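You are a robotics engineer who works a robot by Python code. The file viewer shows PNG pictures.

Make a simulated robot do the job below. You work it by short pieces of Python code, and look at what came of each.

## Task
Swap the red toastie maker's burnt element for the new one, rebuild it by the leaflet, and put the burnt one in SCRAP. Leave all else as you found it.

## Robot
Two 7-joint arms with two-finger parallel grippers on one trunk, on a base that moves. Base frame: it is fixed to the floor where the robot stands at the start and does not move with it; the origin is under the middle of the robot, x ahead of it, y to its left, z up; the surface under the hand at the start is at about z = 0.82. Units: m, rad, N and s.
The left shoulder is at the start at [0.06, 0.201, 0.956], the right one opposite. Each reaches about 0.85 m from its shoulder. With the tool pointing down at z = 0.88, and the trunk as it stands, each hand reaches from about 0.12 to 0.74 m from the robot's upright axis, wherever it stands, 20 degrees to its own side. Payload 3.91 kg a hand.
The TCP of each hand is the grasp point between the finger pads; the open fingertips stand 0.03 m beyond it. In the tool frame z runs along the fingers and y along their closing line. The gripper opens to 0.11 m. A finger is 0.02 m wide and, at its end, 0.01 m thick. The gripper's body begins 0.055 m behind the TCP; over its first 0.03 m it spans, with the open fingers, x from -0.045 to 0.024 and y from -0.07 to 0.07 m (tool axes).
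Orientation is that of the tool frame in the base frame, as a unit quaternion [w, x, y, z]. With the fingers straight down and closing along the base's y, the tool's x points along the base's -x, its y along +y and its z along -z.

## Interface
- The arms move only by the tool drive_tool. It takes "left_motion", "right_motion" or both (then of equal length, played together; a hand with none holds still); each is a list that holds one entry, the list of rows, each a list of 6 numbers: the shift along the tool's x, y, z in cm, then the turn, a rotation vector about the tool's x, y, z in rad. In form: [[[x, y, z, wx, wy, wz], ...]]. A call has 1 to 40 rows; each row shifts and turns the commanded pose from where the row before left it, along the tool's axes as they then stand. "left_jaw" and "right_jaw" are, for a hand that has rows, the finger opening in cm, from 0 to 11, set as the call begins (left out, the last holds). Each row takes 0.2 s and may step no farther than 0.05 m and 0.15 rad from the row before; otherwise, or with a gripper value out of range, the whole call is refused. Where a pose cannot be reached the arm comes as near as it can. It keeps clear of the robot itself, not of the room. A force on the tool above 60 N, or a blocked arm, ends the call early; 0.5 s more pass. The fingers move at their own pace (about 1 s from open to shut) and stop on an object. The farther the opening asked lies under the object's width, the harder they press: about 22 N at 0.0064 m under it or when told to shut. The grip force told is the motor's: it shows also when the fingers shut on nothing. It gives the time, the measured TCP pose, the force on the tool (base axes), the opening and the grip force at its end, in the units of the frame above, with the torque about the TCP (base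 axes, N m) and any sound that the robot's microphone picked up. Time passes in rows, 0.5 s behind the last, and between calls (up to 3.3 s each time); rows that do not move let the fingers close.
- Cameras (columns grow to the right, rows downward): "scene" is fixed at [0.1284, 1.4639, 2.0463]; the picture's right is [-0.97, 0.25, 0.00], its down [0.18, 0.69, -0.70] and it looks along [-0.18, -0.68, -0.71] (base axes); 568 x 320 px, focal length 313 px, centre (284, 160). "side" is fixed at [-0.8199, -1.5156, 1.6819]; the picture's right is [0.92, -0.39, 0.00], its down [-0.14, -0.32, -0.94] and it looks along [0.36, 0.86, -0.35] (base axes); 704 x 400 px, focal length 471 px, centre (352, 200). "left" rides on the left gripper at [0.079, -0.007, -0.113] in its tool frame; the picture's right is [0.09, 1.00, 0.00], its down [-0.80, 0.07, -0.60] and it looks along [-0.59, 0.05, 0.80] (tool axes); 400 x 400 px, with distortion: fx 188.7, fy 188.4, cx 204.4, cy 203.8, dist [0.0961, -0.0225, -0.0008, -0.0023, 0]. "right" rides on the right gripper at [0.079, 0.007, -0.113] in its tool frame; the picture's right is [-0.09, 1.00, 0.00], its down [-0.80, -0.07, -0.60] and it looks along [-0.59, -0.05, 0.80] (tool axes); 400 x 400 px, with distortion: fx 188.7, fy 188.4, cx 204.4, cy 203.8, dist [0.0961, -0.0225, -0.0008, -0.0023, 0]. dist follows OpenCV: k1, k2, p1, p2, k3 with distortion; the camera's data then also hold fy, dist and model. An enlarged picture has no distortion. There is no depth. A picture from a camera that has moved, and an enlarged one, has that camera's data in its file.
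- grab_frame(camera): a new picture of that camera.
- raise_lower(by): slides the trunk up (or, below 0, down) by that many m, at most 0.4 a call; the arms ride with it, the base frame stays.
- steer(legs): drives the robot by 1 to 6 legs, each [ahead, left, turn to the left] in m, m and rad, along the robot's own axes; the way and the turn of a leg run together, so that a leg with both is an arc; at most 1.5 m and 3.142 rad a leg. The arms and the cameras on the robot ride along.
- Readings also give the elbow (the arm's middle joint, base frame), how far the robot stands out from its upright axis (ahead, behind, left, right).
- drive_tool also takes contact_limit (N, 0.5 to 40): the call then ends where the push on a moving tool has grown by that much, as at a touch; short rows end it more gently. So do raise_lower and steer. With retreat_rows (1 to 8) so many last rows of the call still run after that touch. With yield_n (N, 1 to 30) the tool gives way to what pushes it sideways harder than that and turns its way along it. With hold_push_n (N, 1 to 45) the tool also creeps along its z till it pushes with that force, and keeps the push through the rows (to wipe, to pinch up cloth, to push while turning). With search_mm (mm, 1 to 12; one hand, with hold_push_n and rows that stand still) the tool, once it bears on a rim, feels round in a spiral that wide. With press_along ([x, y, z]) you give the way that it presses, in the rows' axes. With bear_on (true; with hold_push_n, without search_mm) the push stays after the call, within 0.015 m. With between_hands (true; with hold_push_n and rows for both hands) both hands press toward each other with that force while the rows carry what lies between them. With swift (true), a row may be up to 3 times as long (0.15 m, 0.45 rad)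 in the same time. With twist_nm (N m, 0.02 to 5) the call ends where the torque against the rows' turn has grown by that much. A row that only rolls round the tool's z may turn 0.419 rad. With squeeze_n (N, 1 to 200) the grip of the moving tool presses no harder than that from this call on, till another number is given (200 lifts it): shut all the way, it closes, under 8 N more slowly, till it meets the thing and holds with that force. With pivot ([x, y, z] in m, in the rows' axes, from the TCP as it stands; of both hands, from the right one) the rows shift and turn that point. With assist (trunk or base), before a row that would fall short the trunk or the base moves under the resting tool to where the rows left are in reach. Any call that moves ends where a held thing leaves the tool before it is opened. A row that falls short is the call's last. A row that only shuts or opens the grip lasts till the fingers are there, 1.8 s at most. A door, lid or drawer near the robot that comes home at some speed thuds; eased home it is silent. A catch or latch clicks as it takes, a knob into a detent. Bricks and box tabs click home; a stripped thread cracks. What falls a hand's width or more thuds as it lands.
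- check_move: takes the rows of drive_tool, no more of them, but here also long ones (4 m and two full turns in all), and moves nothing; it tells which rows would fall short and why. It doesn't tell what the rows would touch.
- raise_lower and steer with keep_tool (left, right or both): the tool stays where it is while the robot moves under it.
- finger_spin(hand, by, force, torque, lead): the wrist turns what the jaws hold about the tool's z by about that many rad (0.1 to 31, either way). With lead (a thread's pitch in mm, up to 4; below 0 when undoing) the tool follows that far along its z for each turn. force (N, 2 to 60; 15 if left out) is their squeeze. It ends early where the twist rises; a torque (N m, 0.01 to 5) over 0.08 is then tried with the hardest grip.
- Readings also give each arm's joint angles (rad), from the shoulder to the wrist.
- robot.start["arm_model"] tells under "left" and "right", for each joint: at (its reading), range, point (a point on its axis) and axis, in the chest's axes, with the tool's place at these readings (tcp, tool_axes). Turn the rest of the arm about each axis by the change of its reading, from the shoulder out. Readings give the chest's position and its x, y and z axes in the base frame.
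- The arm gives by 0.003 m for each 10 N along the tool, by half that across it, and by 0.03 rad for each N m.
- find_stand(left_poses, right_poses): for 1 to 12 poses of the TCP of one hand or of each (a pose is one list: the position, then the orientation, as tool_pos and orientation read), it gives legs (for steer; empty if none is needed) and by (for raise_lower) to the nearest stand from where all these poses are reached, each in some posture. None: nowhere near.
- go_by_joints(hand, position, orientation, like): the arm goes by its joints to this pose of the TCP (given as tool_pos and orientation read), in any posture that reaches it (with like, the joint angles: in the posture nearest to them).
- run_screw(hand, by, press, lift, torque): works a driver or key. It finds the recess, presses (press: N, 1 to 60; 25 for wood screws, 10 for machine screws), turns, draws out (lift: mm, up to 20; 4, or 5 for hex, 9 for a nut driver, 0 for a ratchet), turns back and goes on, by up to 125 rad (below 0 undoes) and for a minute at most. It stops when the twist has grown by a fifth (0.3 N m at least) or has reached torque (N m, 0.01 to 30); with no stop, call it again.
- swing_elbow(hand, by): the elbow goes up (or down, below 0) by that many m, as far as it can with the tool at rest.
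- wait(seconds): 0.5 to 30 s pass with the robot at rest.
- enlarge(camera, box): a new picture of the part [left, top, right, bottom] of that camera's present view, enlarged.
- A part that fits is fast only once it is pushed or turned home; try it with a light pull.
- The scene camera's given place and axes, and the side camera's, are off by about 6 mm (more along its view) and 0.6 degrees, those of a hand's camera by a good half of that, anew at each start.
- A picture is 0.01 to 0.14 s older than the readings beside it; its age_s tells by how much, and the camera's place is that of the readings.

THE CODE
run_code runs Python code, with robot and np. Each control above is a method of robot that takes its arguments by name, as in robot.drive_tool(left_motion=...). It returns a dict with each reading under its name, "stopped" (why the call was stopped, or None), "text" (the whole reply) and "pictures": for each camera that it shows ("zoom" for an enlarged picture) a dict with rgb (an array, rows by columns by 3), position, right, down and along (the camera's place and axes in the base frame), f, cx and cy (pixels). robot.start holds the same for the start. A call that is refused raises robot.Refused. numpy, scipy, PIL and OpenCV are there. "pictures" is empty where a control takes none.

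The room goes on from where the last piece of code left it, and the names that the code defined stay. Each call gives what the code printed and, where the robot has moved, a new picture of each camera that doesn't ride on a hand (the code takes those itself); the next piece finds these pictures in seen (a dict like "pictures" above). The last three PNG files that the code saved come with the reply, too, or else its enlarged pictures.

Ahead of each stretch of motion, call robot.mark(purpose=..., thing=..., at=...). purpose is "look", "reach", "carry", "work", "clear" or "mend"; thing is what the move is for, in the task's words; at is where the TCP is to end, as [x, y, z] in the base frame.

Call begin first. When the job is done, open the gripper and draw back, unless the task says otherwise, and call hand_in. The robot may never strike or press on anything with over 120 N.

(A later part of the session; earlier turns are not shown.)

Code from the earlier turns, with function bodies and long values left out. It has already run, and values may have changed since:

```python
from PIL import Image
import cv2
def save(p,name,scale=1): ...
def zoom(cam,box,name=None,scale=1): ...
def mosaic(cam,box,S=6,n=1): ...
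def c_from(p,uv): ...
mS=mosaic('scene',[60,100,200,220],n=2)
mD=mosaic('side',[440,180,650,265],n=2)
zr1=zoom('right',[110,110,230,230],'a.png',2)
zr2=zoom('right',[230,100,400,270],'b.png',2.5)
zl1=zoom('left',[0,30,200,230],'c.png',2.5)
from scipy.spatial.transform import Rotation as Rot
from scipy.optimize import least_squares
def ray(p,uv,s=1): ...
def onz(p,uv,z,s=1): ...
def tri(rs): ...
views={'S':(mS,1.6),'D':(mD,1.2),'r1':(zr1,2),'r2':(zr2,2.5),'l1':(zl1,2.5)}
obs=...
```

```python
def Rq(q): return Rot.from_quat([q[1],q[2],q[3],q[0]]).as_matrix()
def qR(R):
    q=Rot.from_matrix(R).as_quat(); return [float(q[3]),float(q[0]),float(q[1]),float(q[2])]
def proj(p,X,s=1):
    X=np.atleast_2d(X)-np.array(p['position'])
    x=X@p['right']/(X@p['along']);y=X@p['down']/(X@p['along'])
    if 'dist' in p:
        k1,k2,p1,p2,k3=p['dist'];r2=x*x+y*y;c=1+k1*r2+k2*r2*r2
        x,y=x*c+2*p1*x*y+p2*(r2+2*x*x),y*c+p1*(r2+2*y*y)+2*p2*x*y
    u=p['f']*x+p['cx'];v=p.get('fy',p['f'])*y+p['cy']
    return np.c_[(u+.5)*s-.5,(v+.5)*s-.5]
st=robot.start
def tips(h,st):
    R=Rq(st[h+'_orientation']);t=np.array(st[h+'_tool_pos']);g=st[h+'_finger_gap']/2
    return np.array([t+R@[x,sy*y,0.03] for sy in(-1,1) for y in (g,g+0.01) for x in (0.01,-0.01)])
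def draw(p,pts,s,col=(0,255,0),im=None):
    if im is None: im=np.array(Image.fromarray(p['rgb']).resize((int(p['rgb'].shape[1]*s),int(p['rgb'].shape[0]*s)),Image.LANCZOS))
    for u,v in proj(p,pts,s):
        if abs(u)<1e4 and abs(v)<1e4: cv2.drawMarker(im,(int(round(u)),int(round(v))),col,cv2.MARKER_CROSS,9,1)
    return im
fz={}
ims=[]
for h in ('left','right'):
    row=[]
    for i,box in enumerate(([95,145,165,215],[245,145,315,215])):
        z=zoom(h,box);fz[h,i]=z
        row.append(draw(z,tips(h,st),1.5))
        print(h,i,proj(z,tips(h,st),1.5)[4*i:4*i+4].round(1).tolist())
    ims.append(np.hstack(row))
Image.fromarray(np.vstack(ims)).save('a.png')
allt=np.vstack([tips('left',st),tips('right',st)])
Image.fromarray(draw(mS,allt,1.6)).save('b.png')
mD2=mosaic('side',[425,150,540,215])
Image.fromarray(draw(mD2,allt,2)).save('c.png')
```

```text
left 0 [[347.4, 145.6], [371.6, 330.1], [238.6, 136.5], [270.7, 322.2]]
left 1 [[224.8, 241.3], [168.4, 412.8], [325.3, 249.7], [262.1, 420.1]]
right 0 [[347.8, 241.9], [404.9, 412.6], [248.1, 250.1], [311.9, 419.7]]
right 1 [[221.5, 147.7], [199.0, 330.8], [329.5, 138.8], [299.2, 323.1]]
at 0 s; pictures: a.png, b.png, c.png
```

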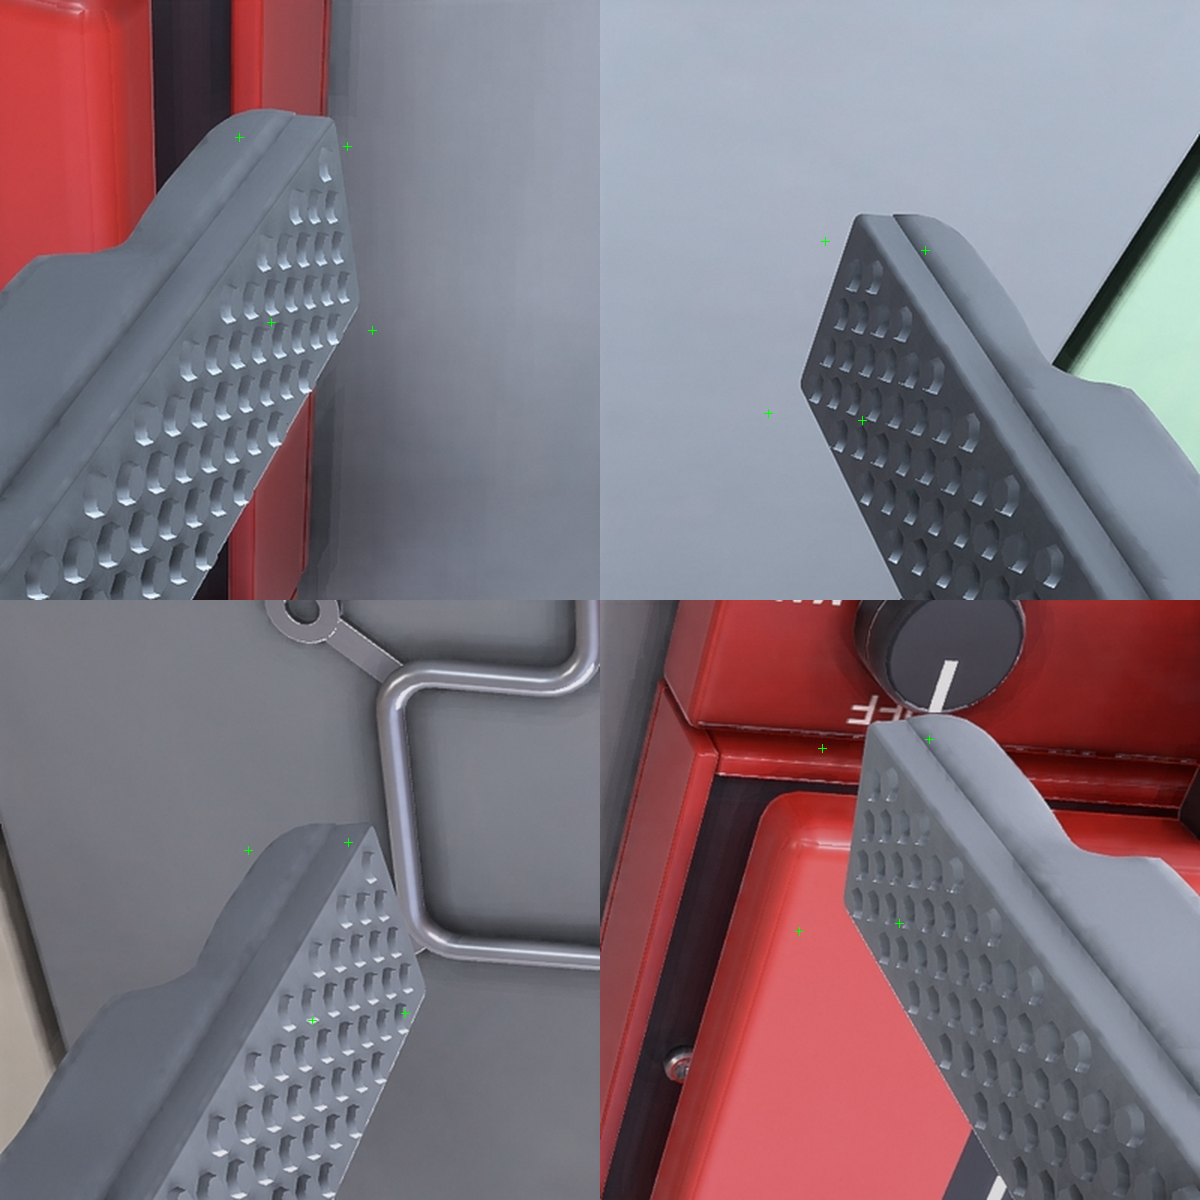

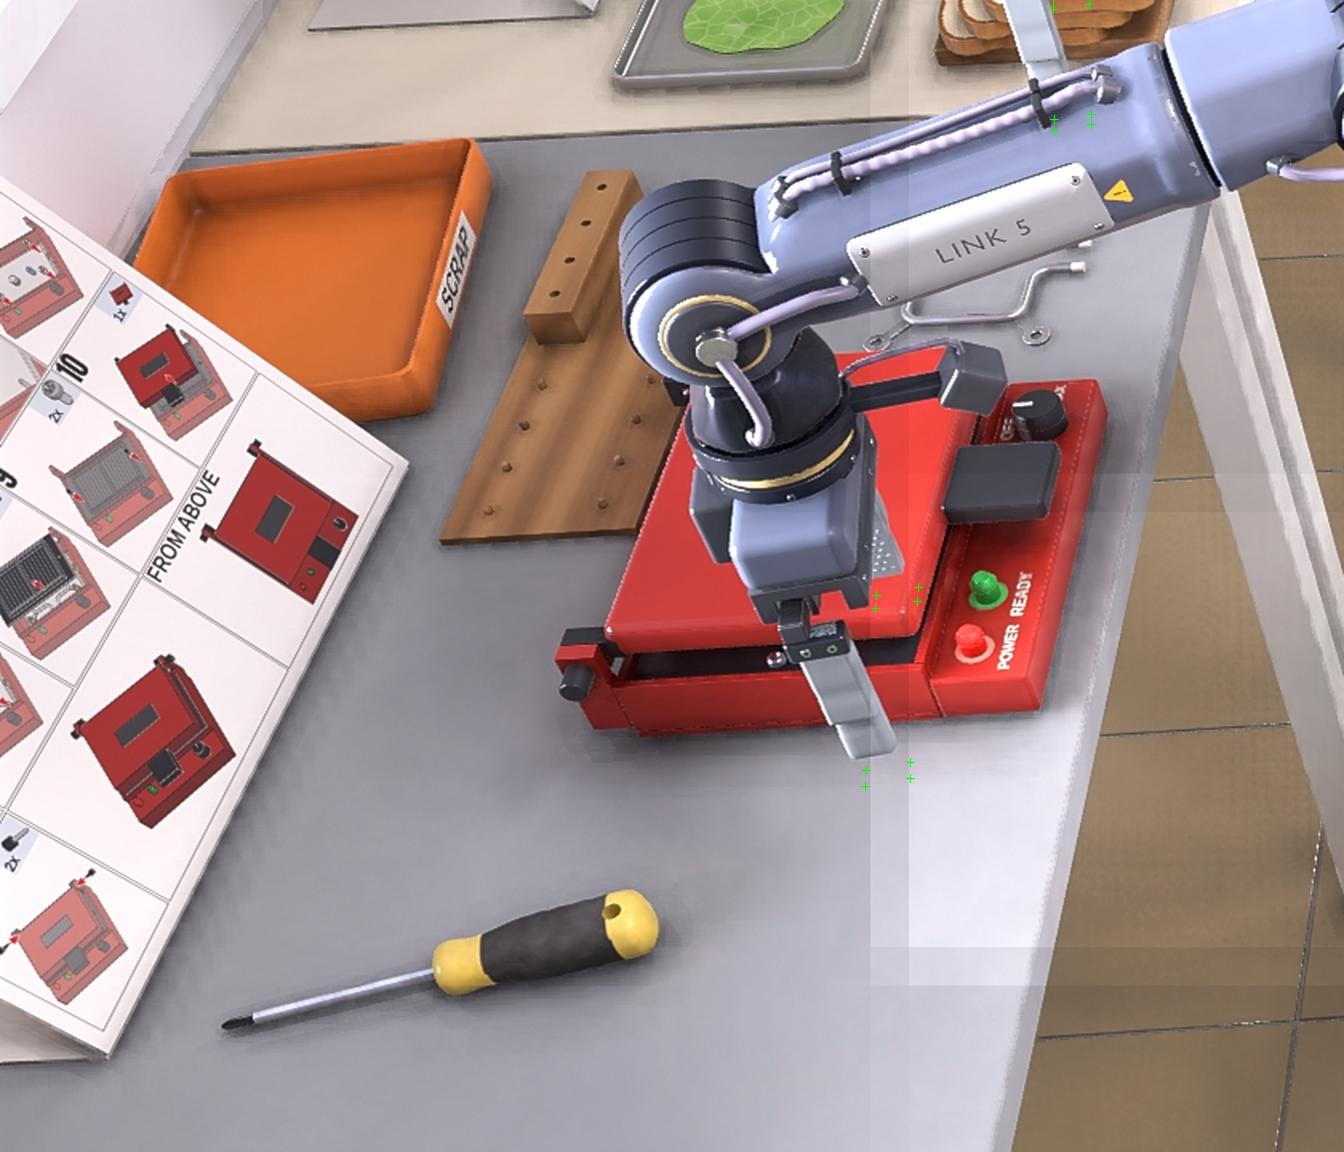

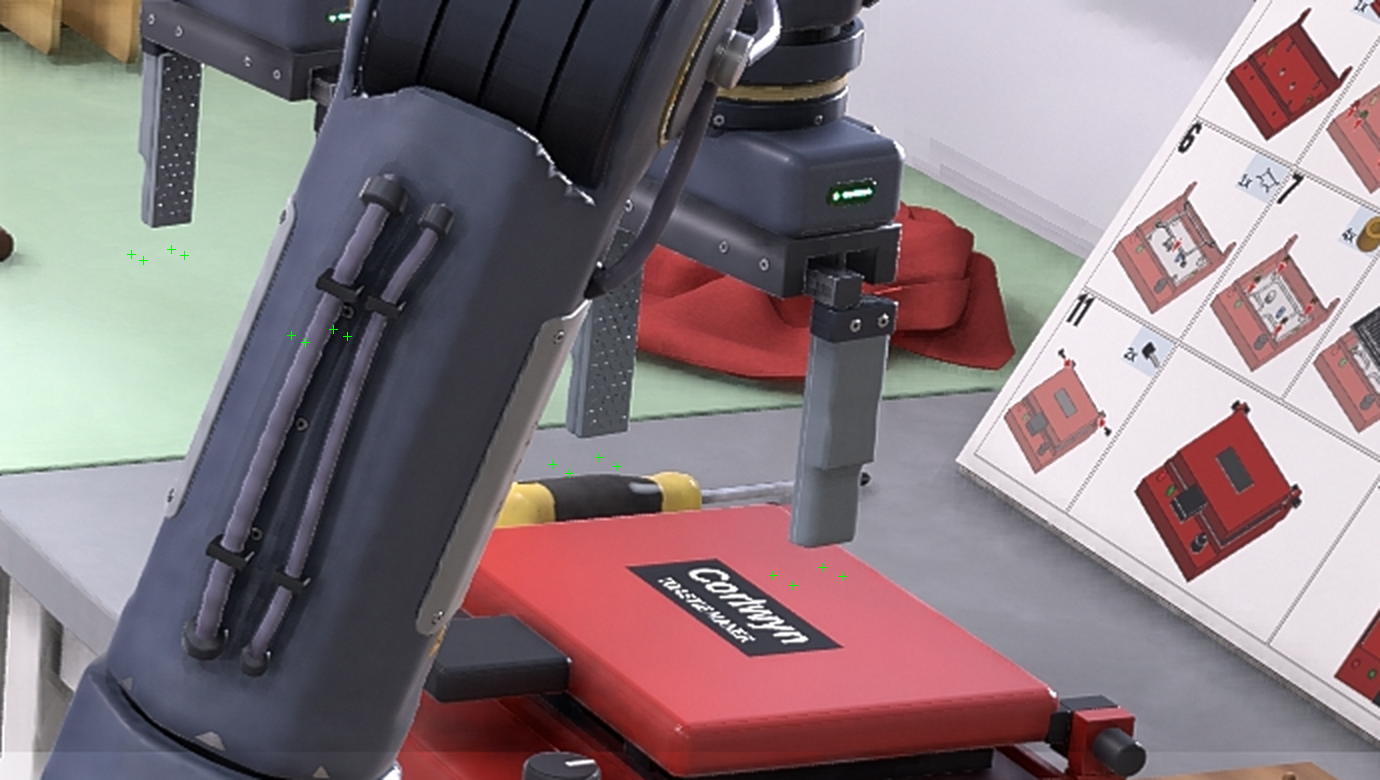

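```python
CAMS=['scene','side','left','right']
cal={c:np.zeros(6) for c in CAMS}
def corr(p,c=None):
    c=cal[p['cam']] if c is None else c
    A=np.c_[p['right'],p['down'],p['along']]
    U,_,Vt=np.linalg.svd(A);A=U@Vt
    B=A@Rot.from_rotvec(c[3:]).as_matrix()
    q=dict(p);q['position']=np.array(p['position'])+A@c[:3];q['right'],q['down'],q['along']=B.T
    return q
for p,c in ((mS,'scene'),(mD,'side'),(mD2,'side'),(zr1,'right'),(zr2,'right'),(zl1,'left')): p['cam']=c
for (h,i),z in fz.items(): z['cam']=h
OBS=[] # name,pic,uv,scale,sigma(px in displayed)
KNOWN={}
for k,o in obs.items():
    for v,uv in o.items(): OBS.append((k,views[v][0],uv,views[v][1],2.5 if k not in('lidRF','tray1','tray2','tray3','scrR') else 6))
tl=tips('left',st);tr_=tips('right',st)
for h,T in (('left',tl),('right',tr_)):
    for i in range(8): KNOWN[h+str(i)]=T[i]
OBS+=[('left0',fz['left',0],(333,117),1.5,2),('left1',fz['left',0],(359,305),1.5,2),('left4',fz['left',1],(257,213),1.5,2),('left5',fz['left',1],(200,388),1.5,2),
('right0',fz['right',0],(373,223),1.5,2),('right1',fz['right',0],(426,392),1.5,2),('right4',fz['right',1],(270,124),1.5,2),('right5',fz['right',1],(244,308),1.5,2),
('left0',mS,(904,572),1.6,2),('left6',mS,(896,752),1.6,4),('left7',mS,(851,760),1.6,4),
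('left4',mD2,(154,227),2,2),('left5',mD2,(191,223),2,2),('right4',mD2,(583,437),2,2),('right5',mD2,(628,432),2,2),('right2',mD2,(805,548),2,4),('right3',mD2,(852,542),2,4)]
PTS={}
EXTRA=[lambda P:[(P['ringA'][2]-P['ringB'][2])/0.0005,(P['ringA'][2]-P['ringC'][2])/0.0005,(P['pegF1'][2]-P['pegN4'][2])/0.0005,(P['pegF4'][2]-P['pegN1'][2])/0.0005,(P['h1'][2]-P['h4'][2])/0.0005,(P['red'][2]-P['green'][2])/0.0005,(P['leafBR'][2]-P['leafBL'][2])/0.001]]
def BA(verbose=True):
    names=sorted({o[0] for o in OBS if o[0] not in KNOWN})
    for n in names:
        if n not in PTS: PTS[n]=tri([ray(corr(o[1]),o[2],o[3]) for o in OBS if o[0]==n])[0]
    x0=np.r_[np.concatenate([cal[c] for c in CAMS]),np.concatenate([PTS[n] for n in names])]
    def un(x):
        C={c:x[6*i:6*i+6] for i,c in enumerate(CAMS)}
        P={n:x[24+3*i:27+3*i] for i,n in enumerate(names)};P.update(KNOWN);return C,P
    def res(x):
        C,P=un(x);r=[];cache={}
        for n,p,uv,s,sg in OBS:
            if id(p) not in cache: cache[id(p)]=corr(p,C[p['cam']])
            r+=list((proj(cache[id(p)],P[n],s)[0]-uv)/sg)
        for c in CAMS:
            k=1 if c in('scene','side') else 0.55
            r+=list(C[c]/(k*np.array([.005,.005,.008,.008,.008,.008])))
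        for e in EXTRA: r+=list(e(P))
        return np.array(r)
    s=least_squares(res,x0,x_scale=0.001,loss='soft_l1',f_scale=2)
    C,P=un(s.x)
    for c in CAMS: cal[c]=C[c].copy()
    for n in names: PTS[n]=P[n].copy()
    r=res(s.x)
    if verbose:
        for c in CAMS: print(c,cal[c])
        for i,o in enumerate(OBS):
            if np.hypot(*r[2*i:2*i+2])>1.8: print('res',o[0],o[1]['cam'],r[2*i:2*i+2]*o[4])
    return names
for n in BA(): print(n,PTS[n])
```

```text
scene [ 0.0018  0.0019  0.0007 -0.0089  0.0027  0.0024]
side [-0.0022  0.0007 -0.0006 -0.0047 -0.001   0.0045]
left [-0.0004  0.0017  0.0061  0.0003 -0.0035  0.0031]
right [-0.0036  0.0006  0.0029 -0.0064  0.0011  0.0023]
res left5 left [-2.3717  3.1244]
res right1 right [2.6017 3.3745]
boardFL [0.7671 0.0407 0.8229]
green [0.4549 0.1984 0.8649]
h1 [ 0.6958 -0.2391  0.8497]
h4 [ 0.7138 -0.1366  0.8497]
knob [0.4236 0.0635 0.8696]
leafBL [0.8788 0.3802 0.8226]
leafBR [ 0.7937 -0.0315  0.8229]
lidRF [0.4443 0.0264 0.8961]
pegF1 [ 0.7232 -0.0802  0.8279]
pegF4 [0.7418 0.0266 0.8274]
pegN1 [ 0.6603 -0.0688  0.8273]
pegN4 [0.6779 0.037  0.8279]
red [0.4614 0.2373 0.8651]
ringA [ 0.4368 -0.0591  0.8209]
ringB [ 0.5314 -0.0768  0.8209]
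ringC [ 0.4098 -0.2066  0.8209]
scrR [0.5248 0.0199 0.8612]
tray1 [ 0.7796 -0.3084  0.8512]
tray2 [ 0.9588 -0.3141  0.8543]
tray3 [ 0.7883 -0.0801  0.853 ]
at 0 s; pictures: none, as the robot has not moved
```

```python
def ortho(p,z,x0,x1,y0,y1,res=0.001,grid=0.05,F=None):
    # image: up=+x, left=+y ; F=(origin,R) optional frame
    q=corr(p)
    xs=np.arange(x1,x0,-res);ys=np.arange(y1,y0,-res)
    X,Y=np.meshgrid(xs,ys,indexing='ij')
    P=np.c_[X.ravel(),Y.ravel(),np.full(X.size,z)]
    if F is not None: P=P@F[1].T+F[0]
    uv=proj(q,P).astype(np.float32)
    im=cv2.remap(p['rgb'],uv[:,0].reshape(X.shape),uv[:,1].reshape(X.shape),cv2.INTER_CUBIC)
    im=np.ascontiguousarray(im)
    if grid:
        ov=im.copy()
        for x in np.arange(np.ceil(x0/grid)*grid,x1,grid):
            r=int(round((x1-x)/res));cv2.line(ov,(0,r),(im.shape[1],r),(0,255,255),1);cv2.putText(im,'%.3f'%x,(2,r-2),0,0.4,(255,255,0),1);cv2.putText(ov,'%.3f'%x,(2,r-2),0,0.4,(255,255,0),1)
        for y in np.arange(np.ceil(y0/grid)*grid,y1,grid):
            c=int(round((y1-y)/res));cv2.line(ov,(c,0),(c,im.shape[0]),(0,255,255),1);cv2.putText(im,'%.3f'%y,(c+2,12),0,0.4,(255,255,0),1);cv2.putText(ov,'%.3f'%y,(c+2,12),0,0.4,(255,255,0),1)
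        im=cv2.addWeighted(im,0.7,ov,0.3,0)
    return im
mBig=mosaic('scene',[0,80,215,290]);mBig['cam']='scene'
Image.fromarray(ortho(mBig,0.82,0.25,1.1,-0.45,0.9)).save('a.png')
Image.fromarray(ortho(mD,0.82,0.25,1.1,-0.45,0.5)).save('b.png')
```

```text
at 0 s; pictures: a.png, b.png
```

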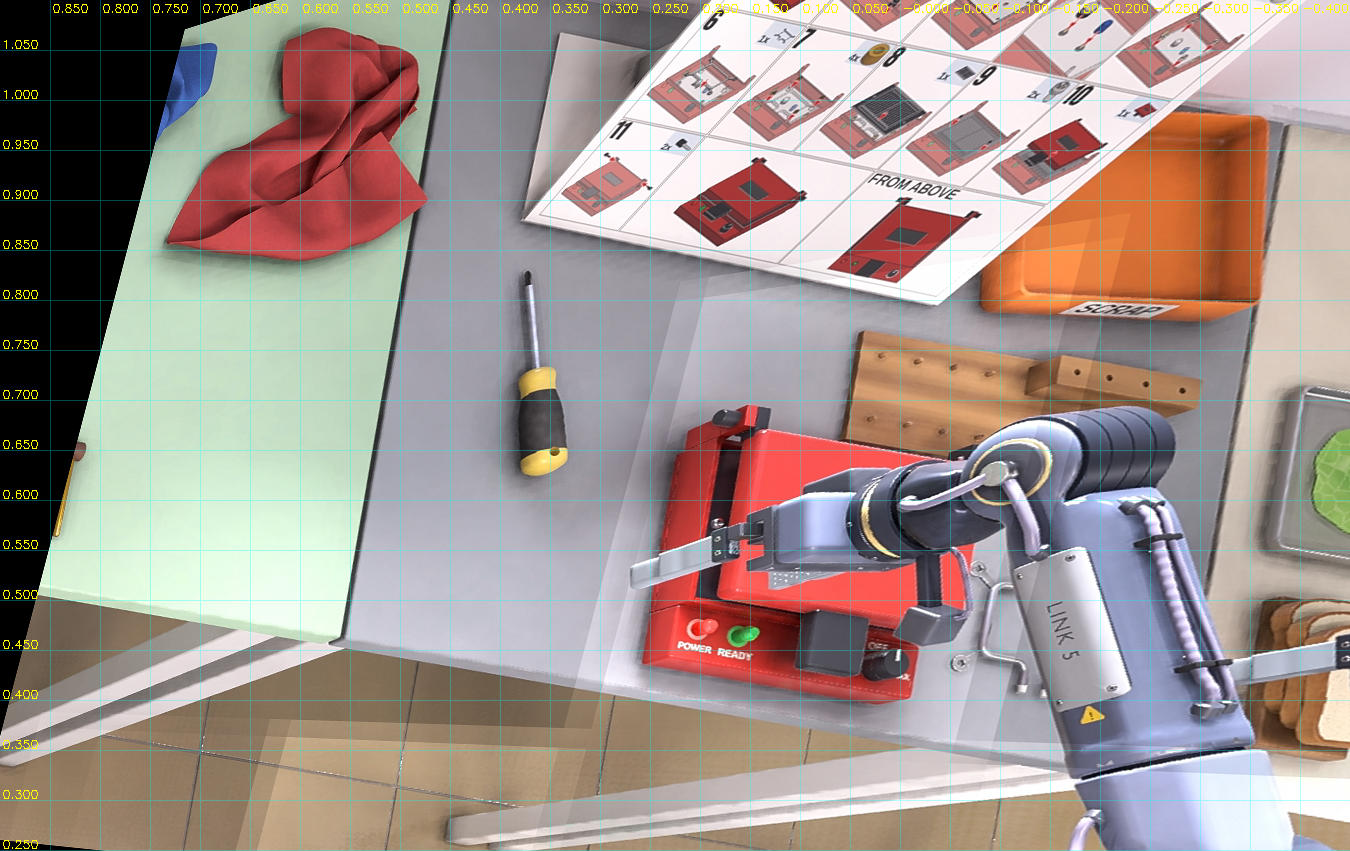

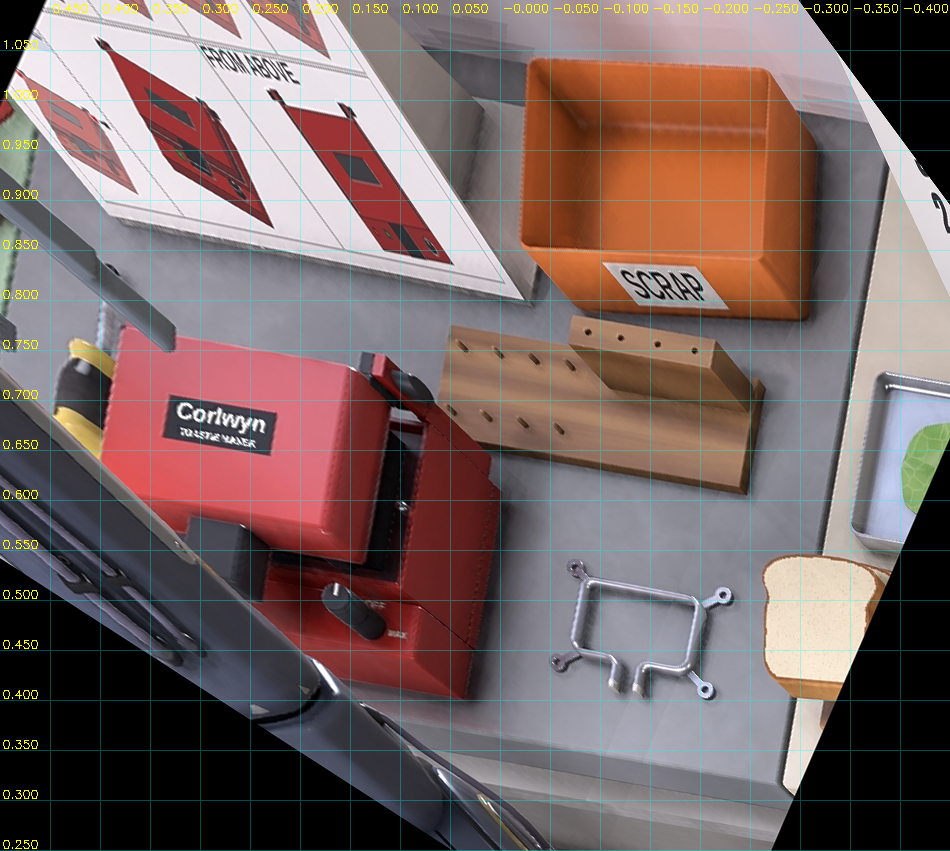

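```python
mB1=mosaic('side',[320,230,560,400],S=4);mB1['cam']='side';save(mB1,'a.png',1.2)
mB2=mosaic('scene',[130,110,310,310],S=4);mB2['cam']='scene';save(mB2,'b.png',1.2)
pr=robot.grab_frame(camera='right')['pictures']['right'];pr['cam']='right'
Image.fromarray(ortho(pr,0.0,-0.1,0.8,-0.6,0.8,res=0.0015,grid=0.1)).save('c.png')
```

```text
at 0 s; pictures: a.png, b.png, c.png
```

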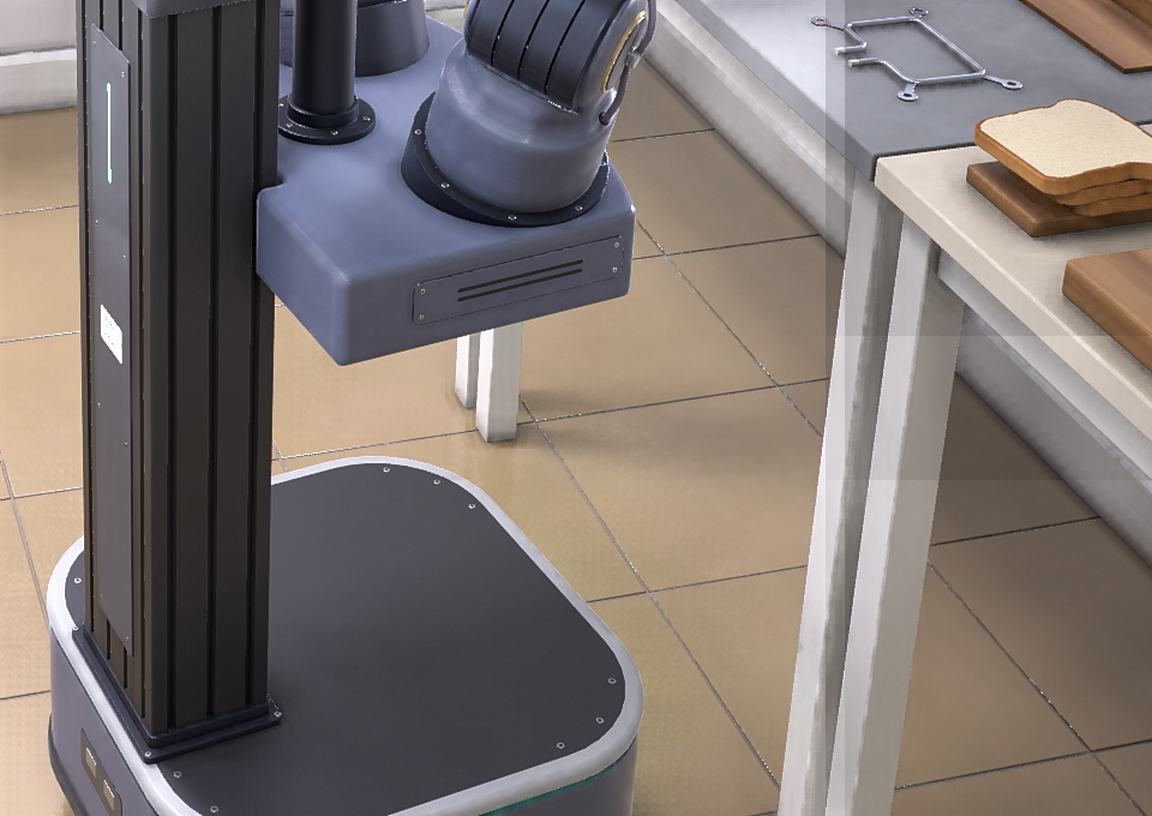

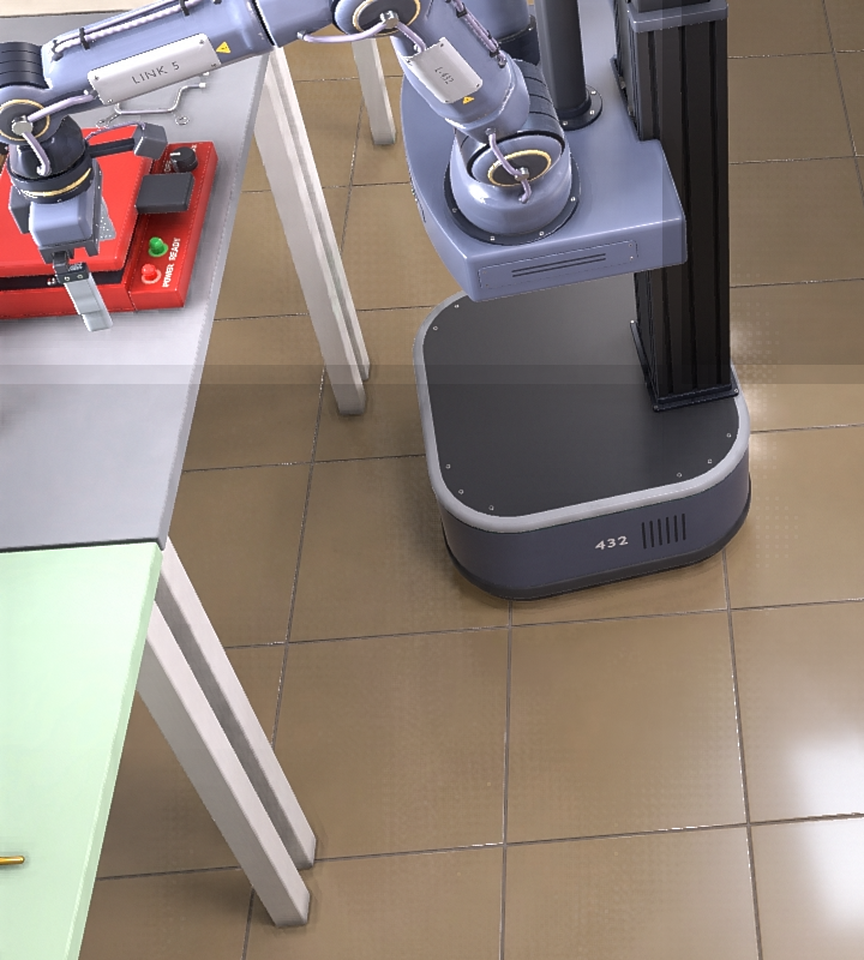

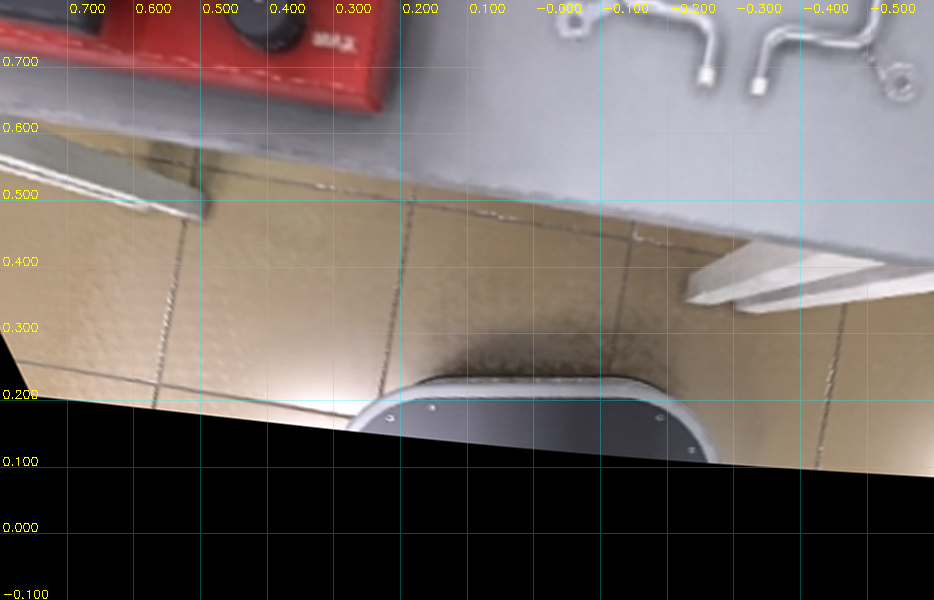

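```python
def mos(cam,box,n=4):
    m=mosaic(cam,box,n=n);m['cam']=cam;return m
mp1=mos('scene',[112,157,152,182]);save(mp1,'a.png',5)
mp2=mos('side',[480,198,525,230]);save(mp2,'b.png',4.5)
mp3=mos('side',[455,192,500,232]);save(mp3,'c.png',4)
```

```text
at 0 s; pictures: a.png, b.png, c.png
```

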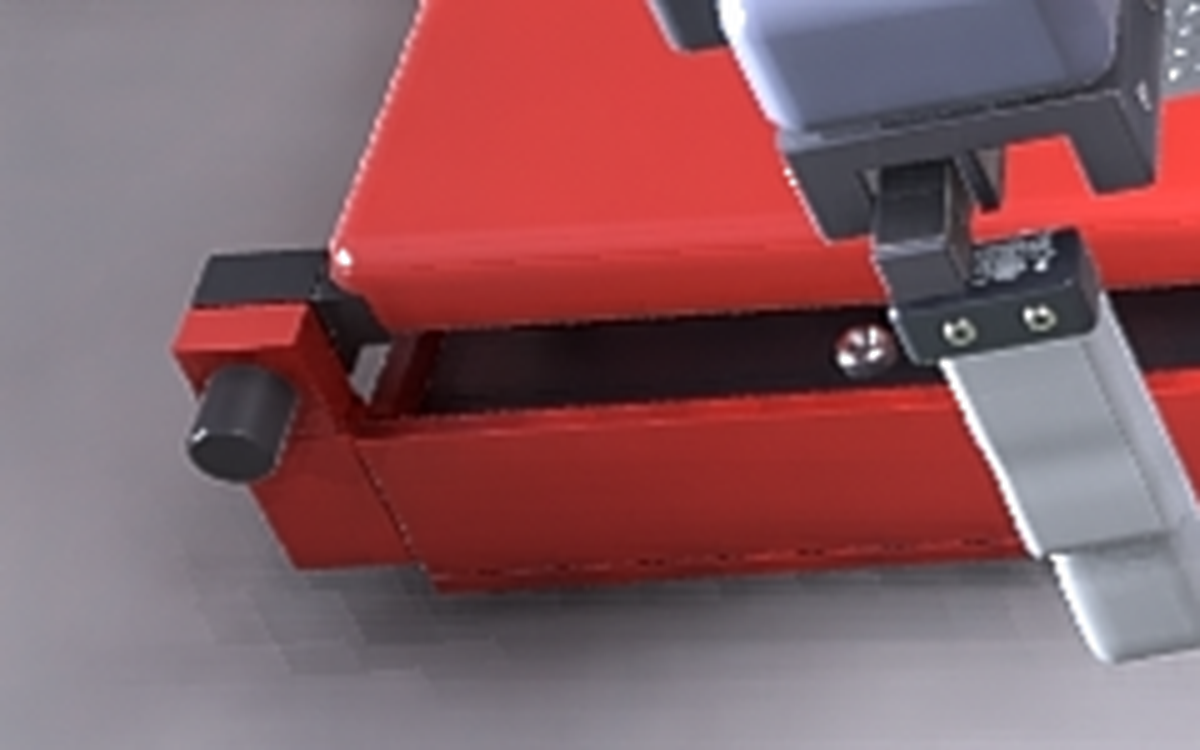

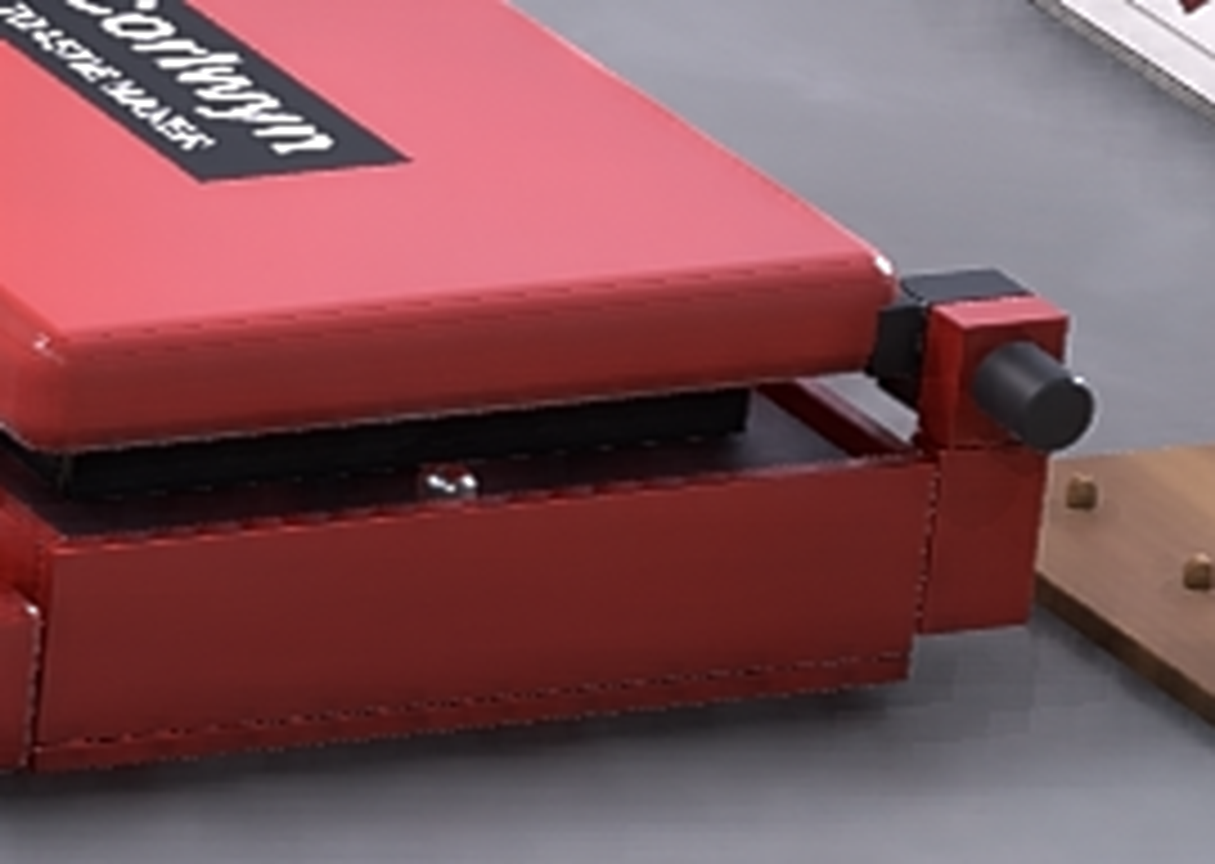

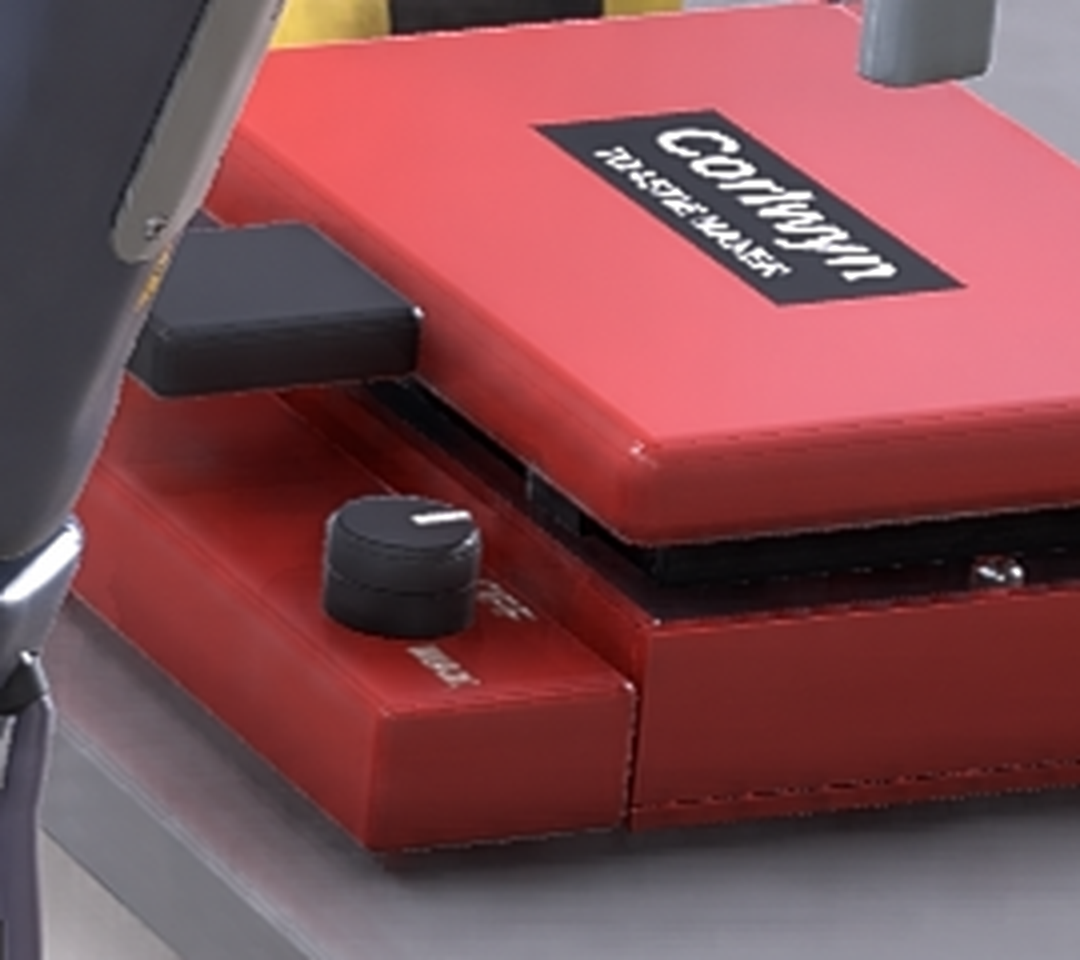

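```python
sym={'postOF':((948,326),(298,345)),'postOB':((1069,315),(174,350)),'postIF':((929,305),(306,303)),'postIB':((1038,296),(190,308)),
'postBot':((1029,623),(296,569)),'pinEnd':((1056,411),(234,445)),'wallBB':((909,677),(438,594)),'screw':((449,482),(864,350)),'knIB':((993,268),(212,255))}
for k,(a,b) in sym.items():
    OBS.append((k+'R',mp2,a,4.5,4));OBS.append((k+'L',mp1,b,5,4))
OBS+=[('labFL',mp3,(532,126),4,3),('labBL',mp3,(716,109),4,3),('labBR',mp3,(966,286),4,3),('labFR',mp3,(778,306),4,3),('labFL',zl1,(272,721),2.5,1.5),('labBL',zl1,(293,845),2.5,1.5),
('wallFR',mp3,(640,626),4,6),('wallFR',zr2,(172,352),2.5,4),('wallFL',zl1,(600,517),2.5,3),('screwR',zr2,(168,580),2.5,4)]
OBS[:]=[o for o in OBS if o[0] not in('scrR',)]
a=np.radians(-10);U=np.array([np.cos(a),np.sin(a),0]);V=np.array([-np.sin(a),np.cos(a),0]);EZ=np.array([0,0,1.])
for k in list(sym)+['wallF','labF','labB']:
    for sd in 'LR':
        o=[o for o in OBS if o[0]==k+sd][0]
        PTS[k+sd]=onz(corr(o[1]),o[2],0.875,o[3])
pairs=list(sym)+['wallF','labF','labB']
def symc(P):
    d=sum(P[k+'L']-P[k+'R'] for k in pairs);d[2]=0;d/=np.linalg.norm(d);u=np.cross(d,EZ)
    m=np.mean([(P[k+'L']+P[k+'R'])@d/2 for k in pairs]);r=[]
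    for k in pairs:
        e=P[k+'L']-P[k+'R'];r+=[e@u/0.0002,e[2]/0.0002,((P[k+'L']+P[k+'R'])@d/2-m)/0.0002]
    r+=[(P['postOFL']-P['postOBL'])@d/0.0003,(P['postOFL']-P['postBotL'])@d/0.0003,(P['postOFL']-P['postIFL'])@u/0.0003,(P['postOFL']-P['postIBL'])[2]/0.0003,(P['postOFL']-P['postOBL'])[2]/0.0003,(P['postOBL']-P['postBotL'])@u/0.0003,(P['labFL']-P['labBL'])@d/0.0003,(P['labFL']-P['labBL'])[2]/0.0003,((P['postOFL']+P['postOBL'])/2-P['pinEndL'])@u/0.0003]
    return r
EXTRA.append(symc)
BA()
d=sum(PTS[k+'L']-PTS[k+'R'] for k in pairs);d[2]=0;V=d/np.linalg.norm(d);U=np.cross(V,EZ)
print('yaw',np.degrees(np.arctan2(U[1],U[0])))
RT=np.c_[U,V,EZ]
for n in sorted(PTS): print(n,PTS[n],PTS[n]@RT)
```

```text
scene [-0.      0.0008  0.0031 -0.0092  0.0031  0.0012]
side [-0.0021 -0.0018 -0.0041 -0.0054 -0.0016  0.0071]
left [ 0.0005  0.0014  0.006  -0.0017 -0.0088  0.0017]
right [-0.0038  0.0006  0.0029 -0.0064  0.002   0.003 ]
res left5 left [-2.4916  3.2094]
res right1 right [2.5527 3.7641]
yaw -10.006447579776207
boardFL [0.7669 0.0402 0.8216] [0.7483 0.1729 0.8216]
green [0.4547 0.1982 0.8657] [0.4133 0.2742 0.8657]
h1 [ 0.6959 -0.2395  0.8483] [ 0.727  -0.1149  0.8483]
h4 [ 0.7138 -0.137   0.8483] [ 0.7267 -0.0108  0.8483]
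knIBL [0.6604 0.2019 0.886 ] [0.6153 0.3135 0.886 ]
knIBR [0.6265 0.0096 0.886 ] [0.6153 0.1183 0.886 ]
knob [0.4237 0.0638 0.8693] [0.4062 0.1365 0.8693]
labBL [0.5722 0.1691 0.8946] [0.5341 0.266  0.8946]
labBR [0.5548 0.0707 0.8946] [0.5341 0.166  0.8946]
labFL [0.5333 0.1762 0.8945] [0.4945 0.2662 0.8945]
labFR [0.5158 0.0772 0.8945] [0.4945 0.1657 0.8945]
leafBL [0.8784 0.3794 0.8213] [0.7991 0.5263 0.8213]
leafBR [ 0.7936 -0.032   0.8216] [0.787  0.1064 0.8216]
lidRF [0.4447 0.0268 0.8953] [0.4333 0.1037 0.8953]
pegF1 [ 0.7231 -0.0806  0.8267] [0.7261 0.0463 0.8267]
pegF4 [0.7416 0.0262 0.8262] [0.7258 0.1546 0.8262]
pegN1 [ 0.6602 -0.0691  0.8262] [0.6621 0.0467 0.8262]
pegN4 [0.6778 0.0367 0.8268] [0.6611 0.1539 0.8268]
pinEndL [0.6572 0.2387 0.876 ] [0.6057 0.3493 0.876 ]
pinEndR [ 0.6108 -0.0241  0.876 ] [0.6057 0.0824 0.876 ]
postBotL [0.6649 0.2228 0.8302] [0.616  0.3349 0.8302]
postBotR [ 0.6235 -0.0116  0.8302] [0.6161 0.0969 0.8302]
postIBL [0.6631 0.2136 0.8856] [0.6159 0.3256 0.8856]
postIBR [ 0.6251 -0.0024  0.8856] [0.616  0.1062 0.8856]
postIFL [0.6431 0.2189 0.887 ] [0.5953 0.3273 0.887 ]
postIFR [ 0.6044 -0.0005  0.887 ] [0.5953 0.1045 0.887 ]
postOBL [0.6649 0.2228 0.8856] [0.616  0.3349 0.8856]
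postOBR [ 0.6235 -0.0116  0.8857] [0.6161 0.0969 0.8857]
postOFL [0.6444 0.2264 0.8856] [0.5953 0.3349 0.8856]
postOFR [ 0.603  -0.0078  0.8856] [0.5952 0.0971 0.8856]
red [0.4613 0.2371 0.8659] [0.4131 0.3137 0.8659]
ringA [ 0.4371 -0.0589  0.8202] [0.4406 0.018  0.8202]
ringB [ 0.5317 -0.0766  0.8202] [0.5369 0.0169 0.8202]
ringC [ 0.4099 -0.2066  0.8202] [ 0.4395 -0.1322  0.8202]
scrR [0.5248 0.0199 0.8612] [0.5134 0.1108 0.8612]
screwL [0.5626 0.2248 0.8597] [0.515  0.3192 0.8597]
screwR [0.5268 0.0215 0.8597] [0.515  0.1127 0.8597]
tray1 [ 0.7798 -0.3089  0.8495] [ 0.8216 -0.1687  0.8495]
tray2 [ 0.9591 -0.3148  0.8522] [ 0.9992 -0.1434  0.8522]
tray3 [ 0.7882 -0.0805  0.8516] [0.7902 0.0577 0.8516]
wallBBL [0.6435 0.2282 0.8234] [0.594  0.3365 0.8234]
wallBBR [ 0.6015 -0.0093  0.8234] [0.594  0.0953 0.8234]
wallFL [0.4839 0.2573 0.865 ] [0.4318 0.3375 0.865 ]
wallFR [0.4416 0.0177 0.865 ] [0.4318 0.0942 0.865 ]
at 0 s; pictures: none, as the robot has not moved
```

```python
AM=robot.start['arm_model']
def fk(h,q):
    m=AM[h];R=np.eye(3);t=np.zeros(3);pts=[];axs=[]
    for i in range(7):
        ax=np.array(m['axis'][i]);ax=ax/np.linalg.norm(ax);p=np.array(m['point'][i])
        pts.append(R@p+t);axs.append(R@ax)
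        Ri=Rot.from_rotvec(ax*(q[i]-m['at'][i])).as_matrix()
        t=R@(p-Ri@p)+t;R=R@Ri
    return R@np.array(m['tcp'])+t,R@np.array(m['tool_axes']).T,np.array(pts),np.array(axs)
def ik(h,p,R,q0,it=80):
    q=np.array(q0,float);rg=np.array(AM[h]['range'])
    for _ in range(it):
        t,Rc,pts,axs=fk(h,q)
        e=np.r_[p-t,0.3*Rot.from_matrix(R@Rc.T).as_rotvec()]
        if np.linalg.norm(e)<2e-5: break
        J=np.vstack([np.cross(axs,t-pts).T,0.3*axs.T])
        dq=J.T@np.linalg.solve(J@J.T+1e-4*np.eye(6),e)
        n=np.abs(dq).max()
        if n>0.2: dq*=0.2/n
        q=np.clip(q+dq,rg[:,0]+0.03,rg[:,1]-0.03)
    return q,np.linalg.norm(e)
for h in('left','right'):
    t,R,pts,axs=fk(h,AM[h]['at'])
    q=np.array(AM[h]['at']);
    best=max((np.linalg.norm(fk(h,np.r_[q[:3],e,q[4:]])[2][5]-pts[1]),e) for e in np.arange(0.04,1.4,0.05))
    print(h,best,[ (round(e,2),round(np.linalg.norm(fk(h,np.r_[q[:3],e,q[4:]])[2][5]-pts[1]),3)) for e in (0.3,0.5,0.7,1.0)],np.linalg.norm(t-pts[5]))
def W(u,v,z): return RT@np.array([u,v,z],float)
def ori(z,x):
    z=np.array(z,float);z/=np.linalg.norm(z);x=np.array(x,float);x=x-z*(x@z);x/=np.linalg.norm(x)
    return RT@np.c_[x,np.cross(z,x),z]
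DOWN=ori([0,0,-1],[-1,0,0])
def pose(p,R): return [float(a) for a in p]+qR(R)
for nm,L,Rr in [('holeL',[pose(W(0.727,-0.046,0.88),DOWN)],None),('scrapL',[pose(W(0.85,-0.03,0.86),DOWN)],None),('scrapR',None,[pose(W(0.85,-0.03,0.86),DOWN)]),('screwL by R',None,[pose(W(0.515,0.319,1.04),DOWN)])]:
    kw={}
    if L: kw['left_poses']=L
    if Rr: kw['right_poses']=Rr
    print(nm,robot.find_stand(**kw)['text'])
```

```text
left (np.float64(0.649944905993218), np.float64(0.04)) [(0.3, np.float64(0.643)), (0.5, np.float64(0.63)), (0.7, np.float64(0.611)), (1.0, np.float64(0.571))] 0.20500041463372698
right (np.float64(0.6498387725478654), np.float64(0.04)) [(0.3, np.float64(0.643)), (0.5, np.float64(0.63)), (0.7, np.float64(0.611)), (1.0, np.float64(0.571))] 0.2050007073158529
holeL legs: [[0.075, -0.075, 0.0], [0.0, 0.0, -0.524]]
by: 0.1
scrapL legs: [[0.225, 0.075, 0.0], [0.0, 0.0, -1.571]]
by: -0.1
scrapR legs: [[0.375, 0.15, 0.0]]
by: -0.1
screwL by R legs: [[0.15, 0.15, 0.0]]
by: 0.1
at 0 s; pictures: scene, side
```

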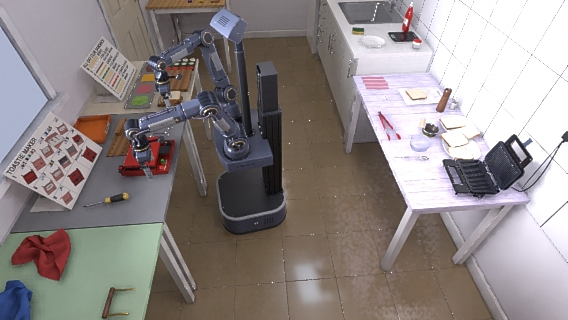

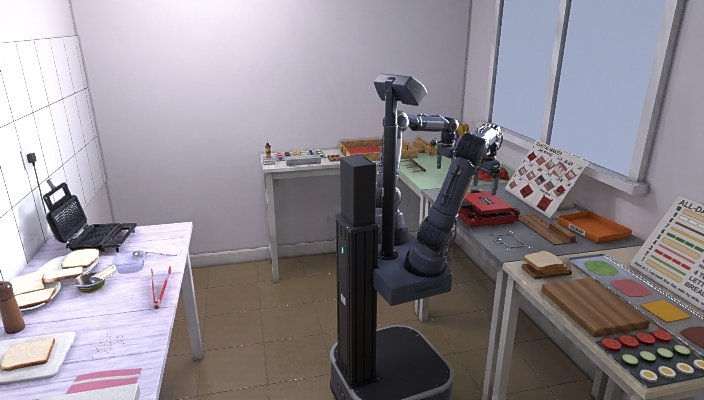

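```python
def onplane(p,uv,s,n,c):
    o,d=ray(corr(p),uv,s);n=np.array(n,float);return o+d*(c-o@n)/(d@n)
def res_(x):
    X=np.array([x[0],-x[1],x[2]]);Y=np.array([x[0],x[1],x[2]])
    return np.r_[proj(corr(mB1),X,1.2)[0]-(630,292),proj(corr(mB2),Y,1.2)[0]-(470,302)]
s=least_squares(res_,[0.15,0.24,0.7]);print('front bottom corner',s.x,s.fun)
def res_(x):
    X=np.array([x[0],-x[1],x[2]]);Y=np.array([x[0],x[1],x[2]])
    return np.r_[proj(corr(mB1),X,1.2)[0]-(633,210),proj(corr(mB2),Y,1.2)[0]-(450,262)]
s=least_squares(res_,[0.15,0.24,0.7]);print('front top corner',s.x,s.fun)
for uv in [(402,110),(405,150),(415,190),(404,70)]:print(onplane(mB2,uv,1.2,[0,0,1],0.79))
for uv in [(243,190),(160,545),(268,45)]:print(onplane(mB2,uv,1.2,[0,0,1],0.82)@RT)
for uv in [(338,413),(365,412),(276,924),(310,922)]:print(onplane(mB2,uv,1.2,[0,0,1],0.0)@RT)
# driver
for uv in [(221,1025),(433,971),(660,921)]:print(onplane(mS,uv,1.6,[0,0,1],0.835)@RT)
```

```text
front bottom corner [0.1342 0.2223 0.707 ] [ 0.6823  1.0004  0.1879 -1.8573]
front top corner [0.1469 0.2027 0.7666] [ 2.1888  3.2631  0.658  -5.8774]
[ 0.1749 -0.0457  0.79  ]
[0.1789 0.0308 0.79  ]
[0.1745 0.1054 0.79  ]
[ 0.1643 -0.1251  0.79  ]
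[0.3476 0.15   0.82  ]
[0.3539 0.6355 0.82  ]
[ 0.3556 -0.1225  0.82  ]
[ 0.4238 -0.1613  0.    ]
[ 0.3782 -0.1598  0.    ]
[0.4167 0.6837 0.    ]
[0.3725 0.6847 0.    ]
[0.7406 0.5223 0.835 ]
[0.6477 0.4969 0.835 ]
[0.5437 0.474  0.835 ]
at 0 s; pictures: none, as the robot has not moved
```

```python
robot.mark(purpose='reach',thing='red toastie maker',at=[float(a) for a in W(0.60,0.413,1.007)])
r=robot.steer(legs=[[0.134,0.0435,-0.1746]])
print(r['text']);ST=r
def hz(h,box=None):
    if box is None: p=robot.grab_frame(camera=h)['pictures'][h]
    else: p=zoom(h,[float(b) for b in box])
    p['cam']=h;return p
pl=hz('left');pr=hz('right')
allp=np.array([PTS[n] for n in PTS])
Image.fromarray(draw(corr(pl),allp,2.5)).save('a.png');Image.fromarray(draw(corr(pr),allp,2.5)).save('b.png')
```

```text
t: 1.7
left_tool_pos: [0.6646, 0.3001, 1.0049]
left_orientation: [-0.002, 0.089, 0.996, -0.001]
left_ft_force: [0.3, -1.0, 0.1]
left_moment: [0.0, 0.01, 0.0]
left_finger_gap: 0.1096
left_finger_force: 0.1
left_joint angles: [0.093, 0.309, -0.068, 1.351, -0.328, 1.435, -0.119]
left_elbow: [0.356, 0.3173, 1.2553]
right_tool_pos: [0.4929, -0.0967, 1.0618]
right_orientation: [-0.001, 0.09, 0.996, 0.0]
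right_ft_force: [0.2, 0.6, 0.5]
right_moment: [-0.01, 0.0, 0.03]
right_finger_gap: 0.1101
right_finger_force: 0.1
right_joint angles: [-0.606, 0.265, 0.056, 1.567, -0.29, 1.534, 0.705]
right_elbow: [0.2212, -0.2529, 1.2815]
trunk travel left (down, up): [-0.4, 0.19]
robot x, y, heading: [0.139, 0.0306, -0.177]
stands out: [0.516, 0.287, 0.428, 0.339]
chest position: [0.1398, 0.0311, 0.9561]
chest axes: [[0.9843, -0.1765, -0.0019], [0.1765, 0.9843, -0.0006], [0.002, 0.0003, 1.0]]
at 2 s; pictures: scene, side, a.png, b.png
```

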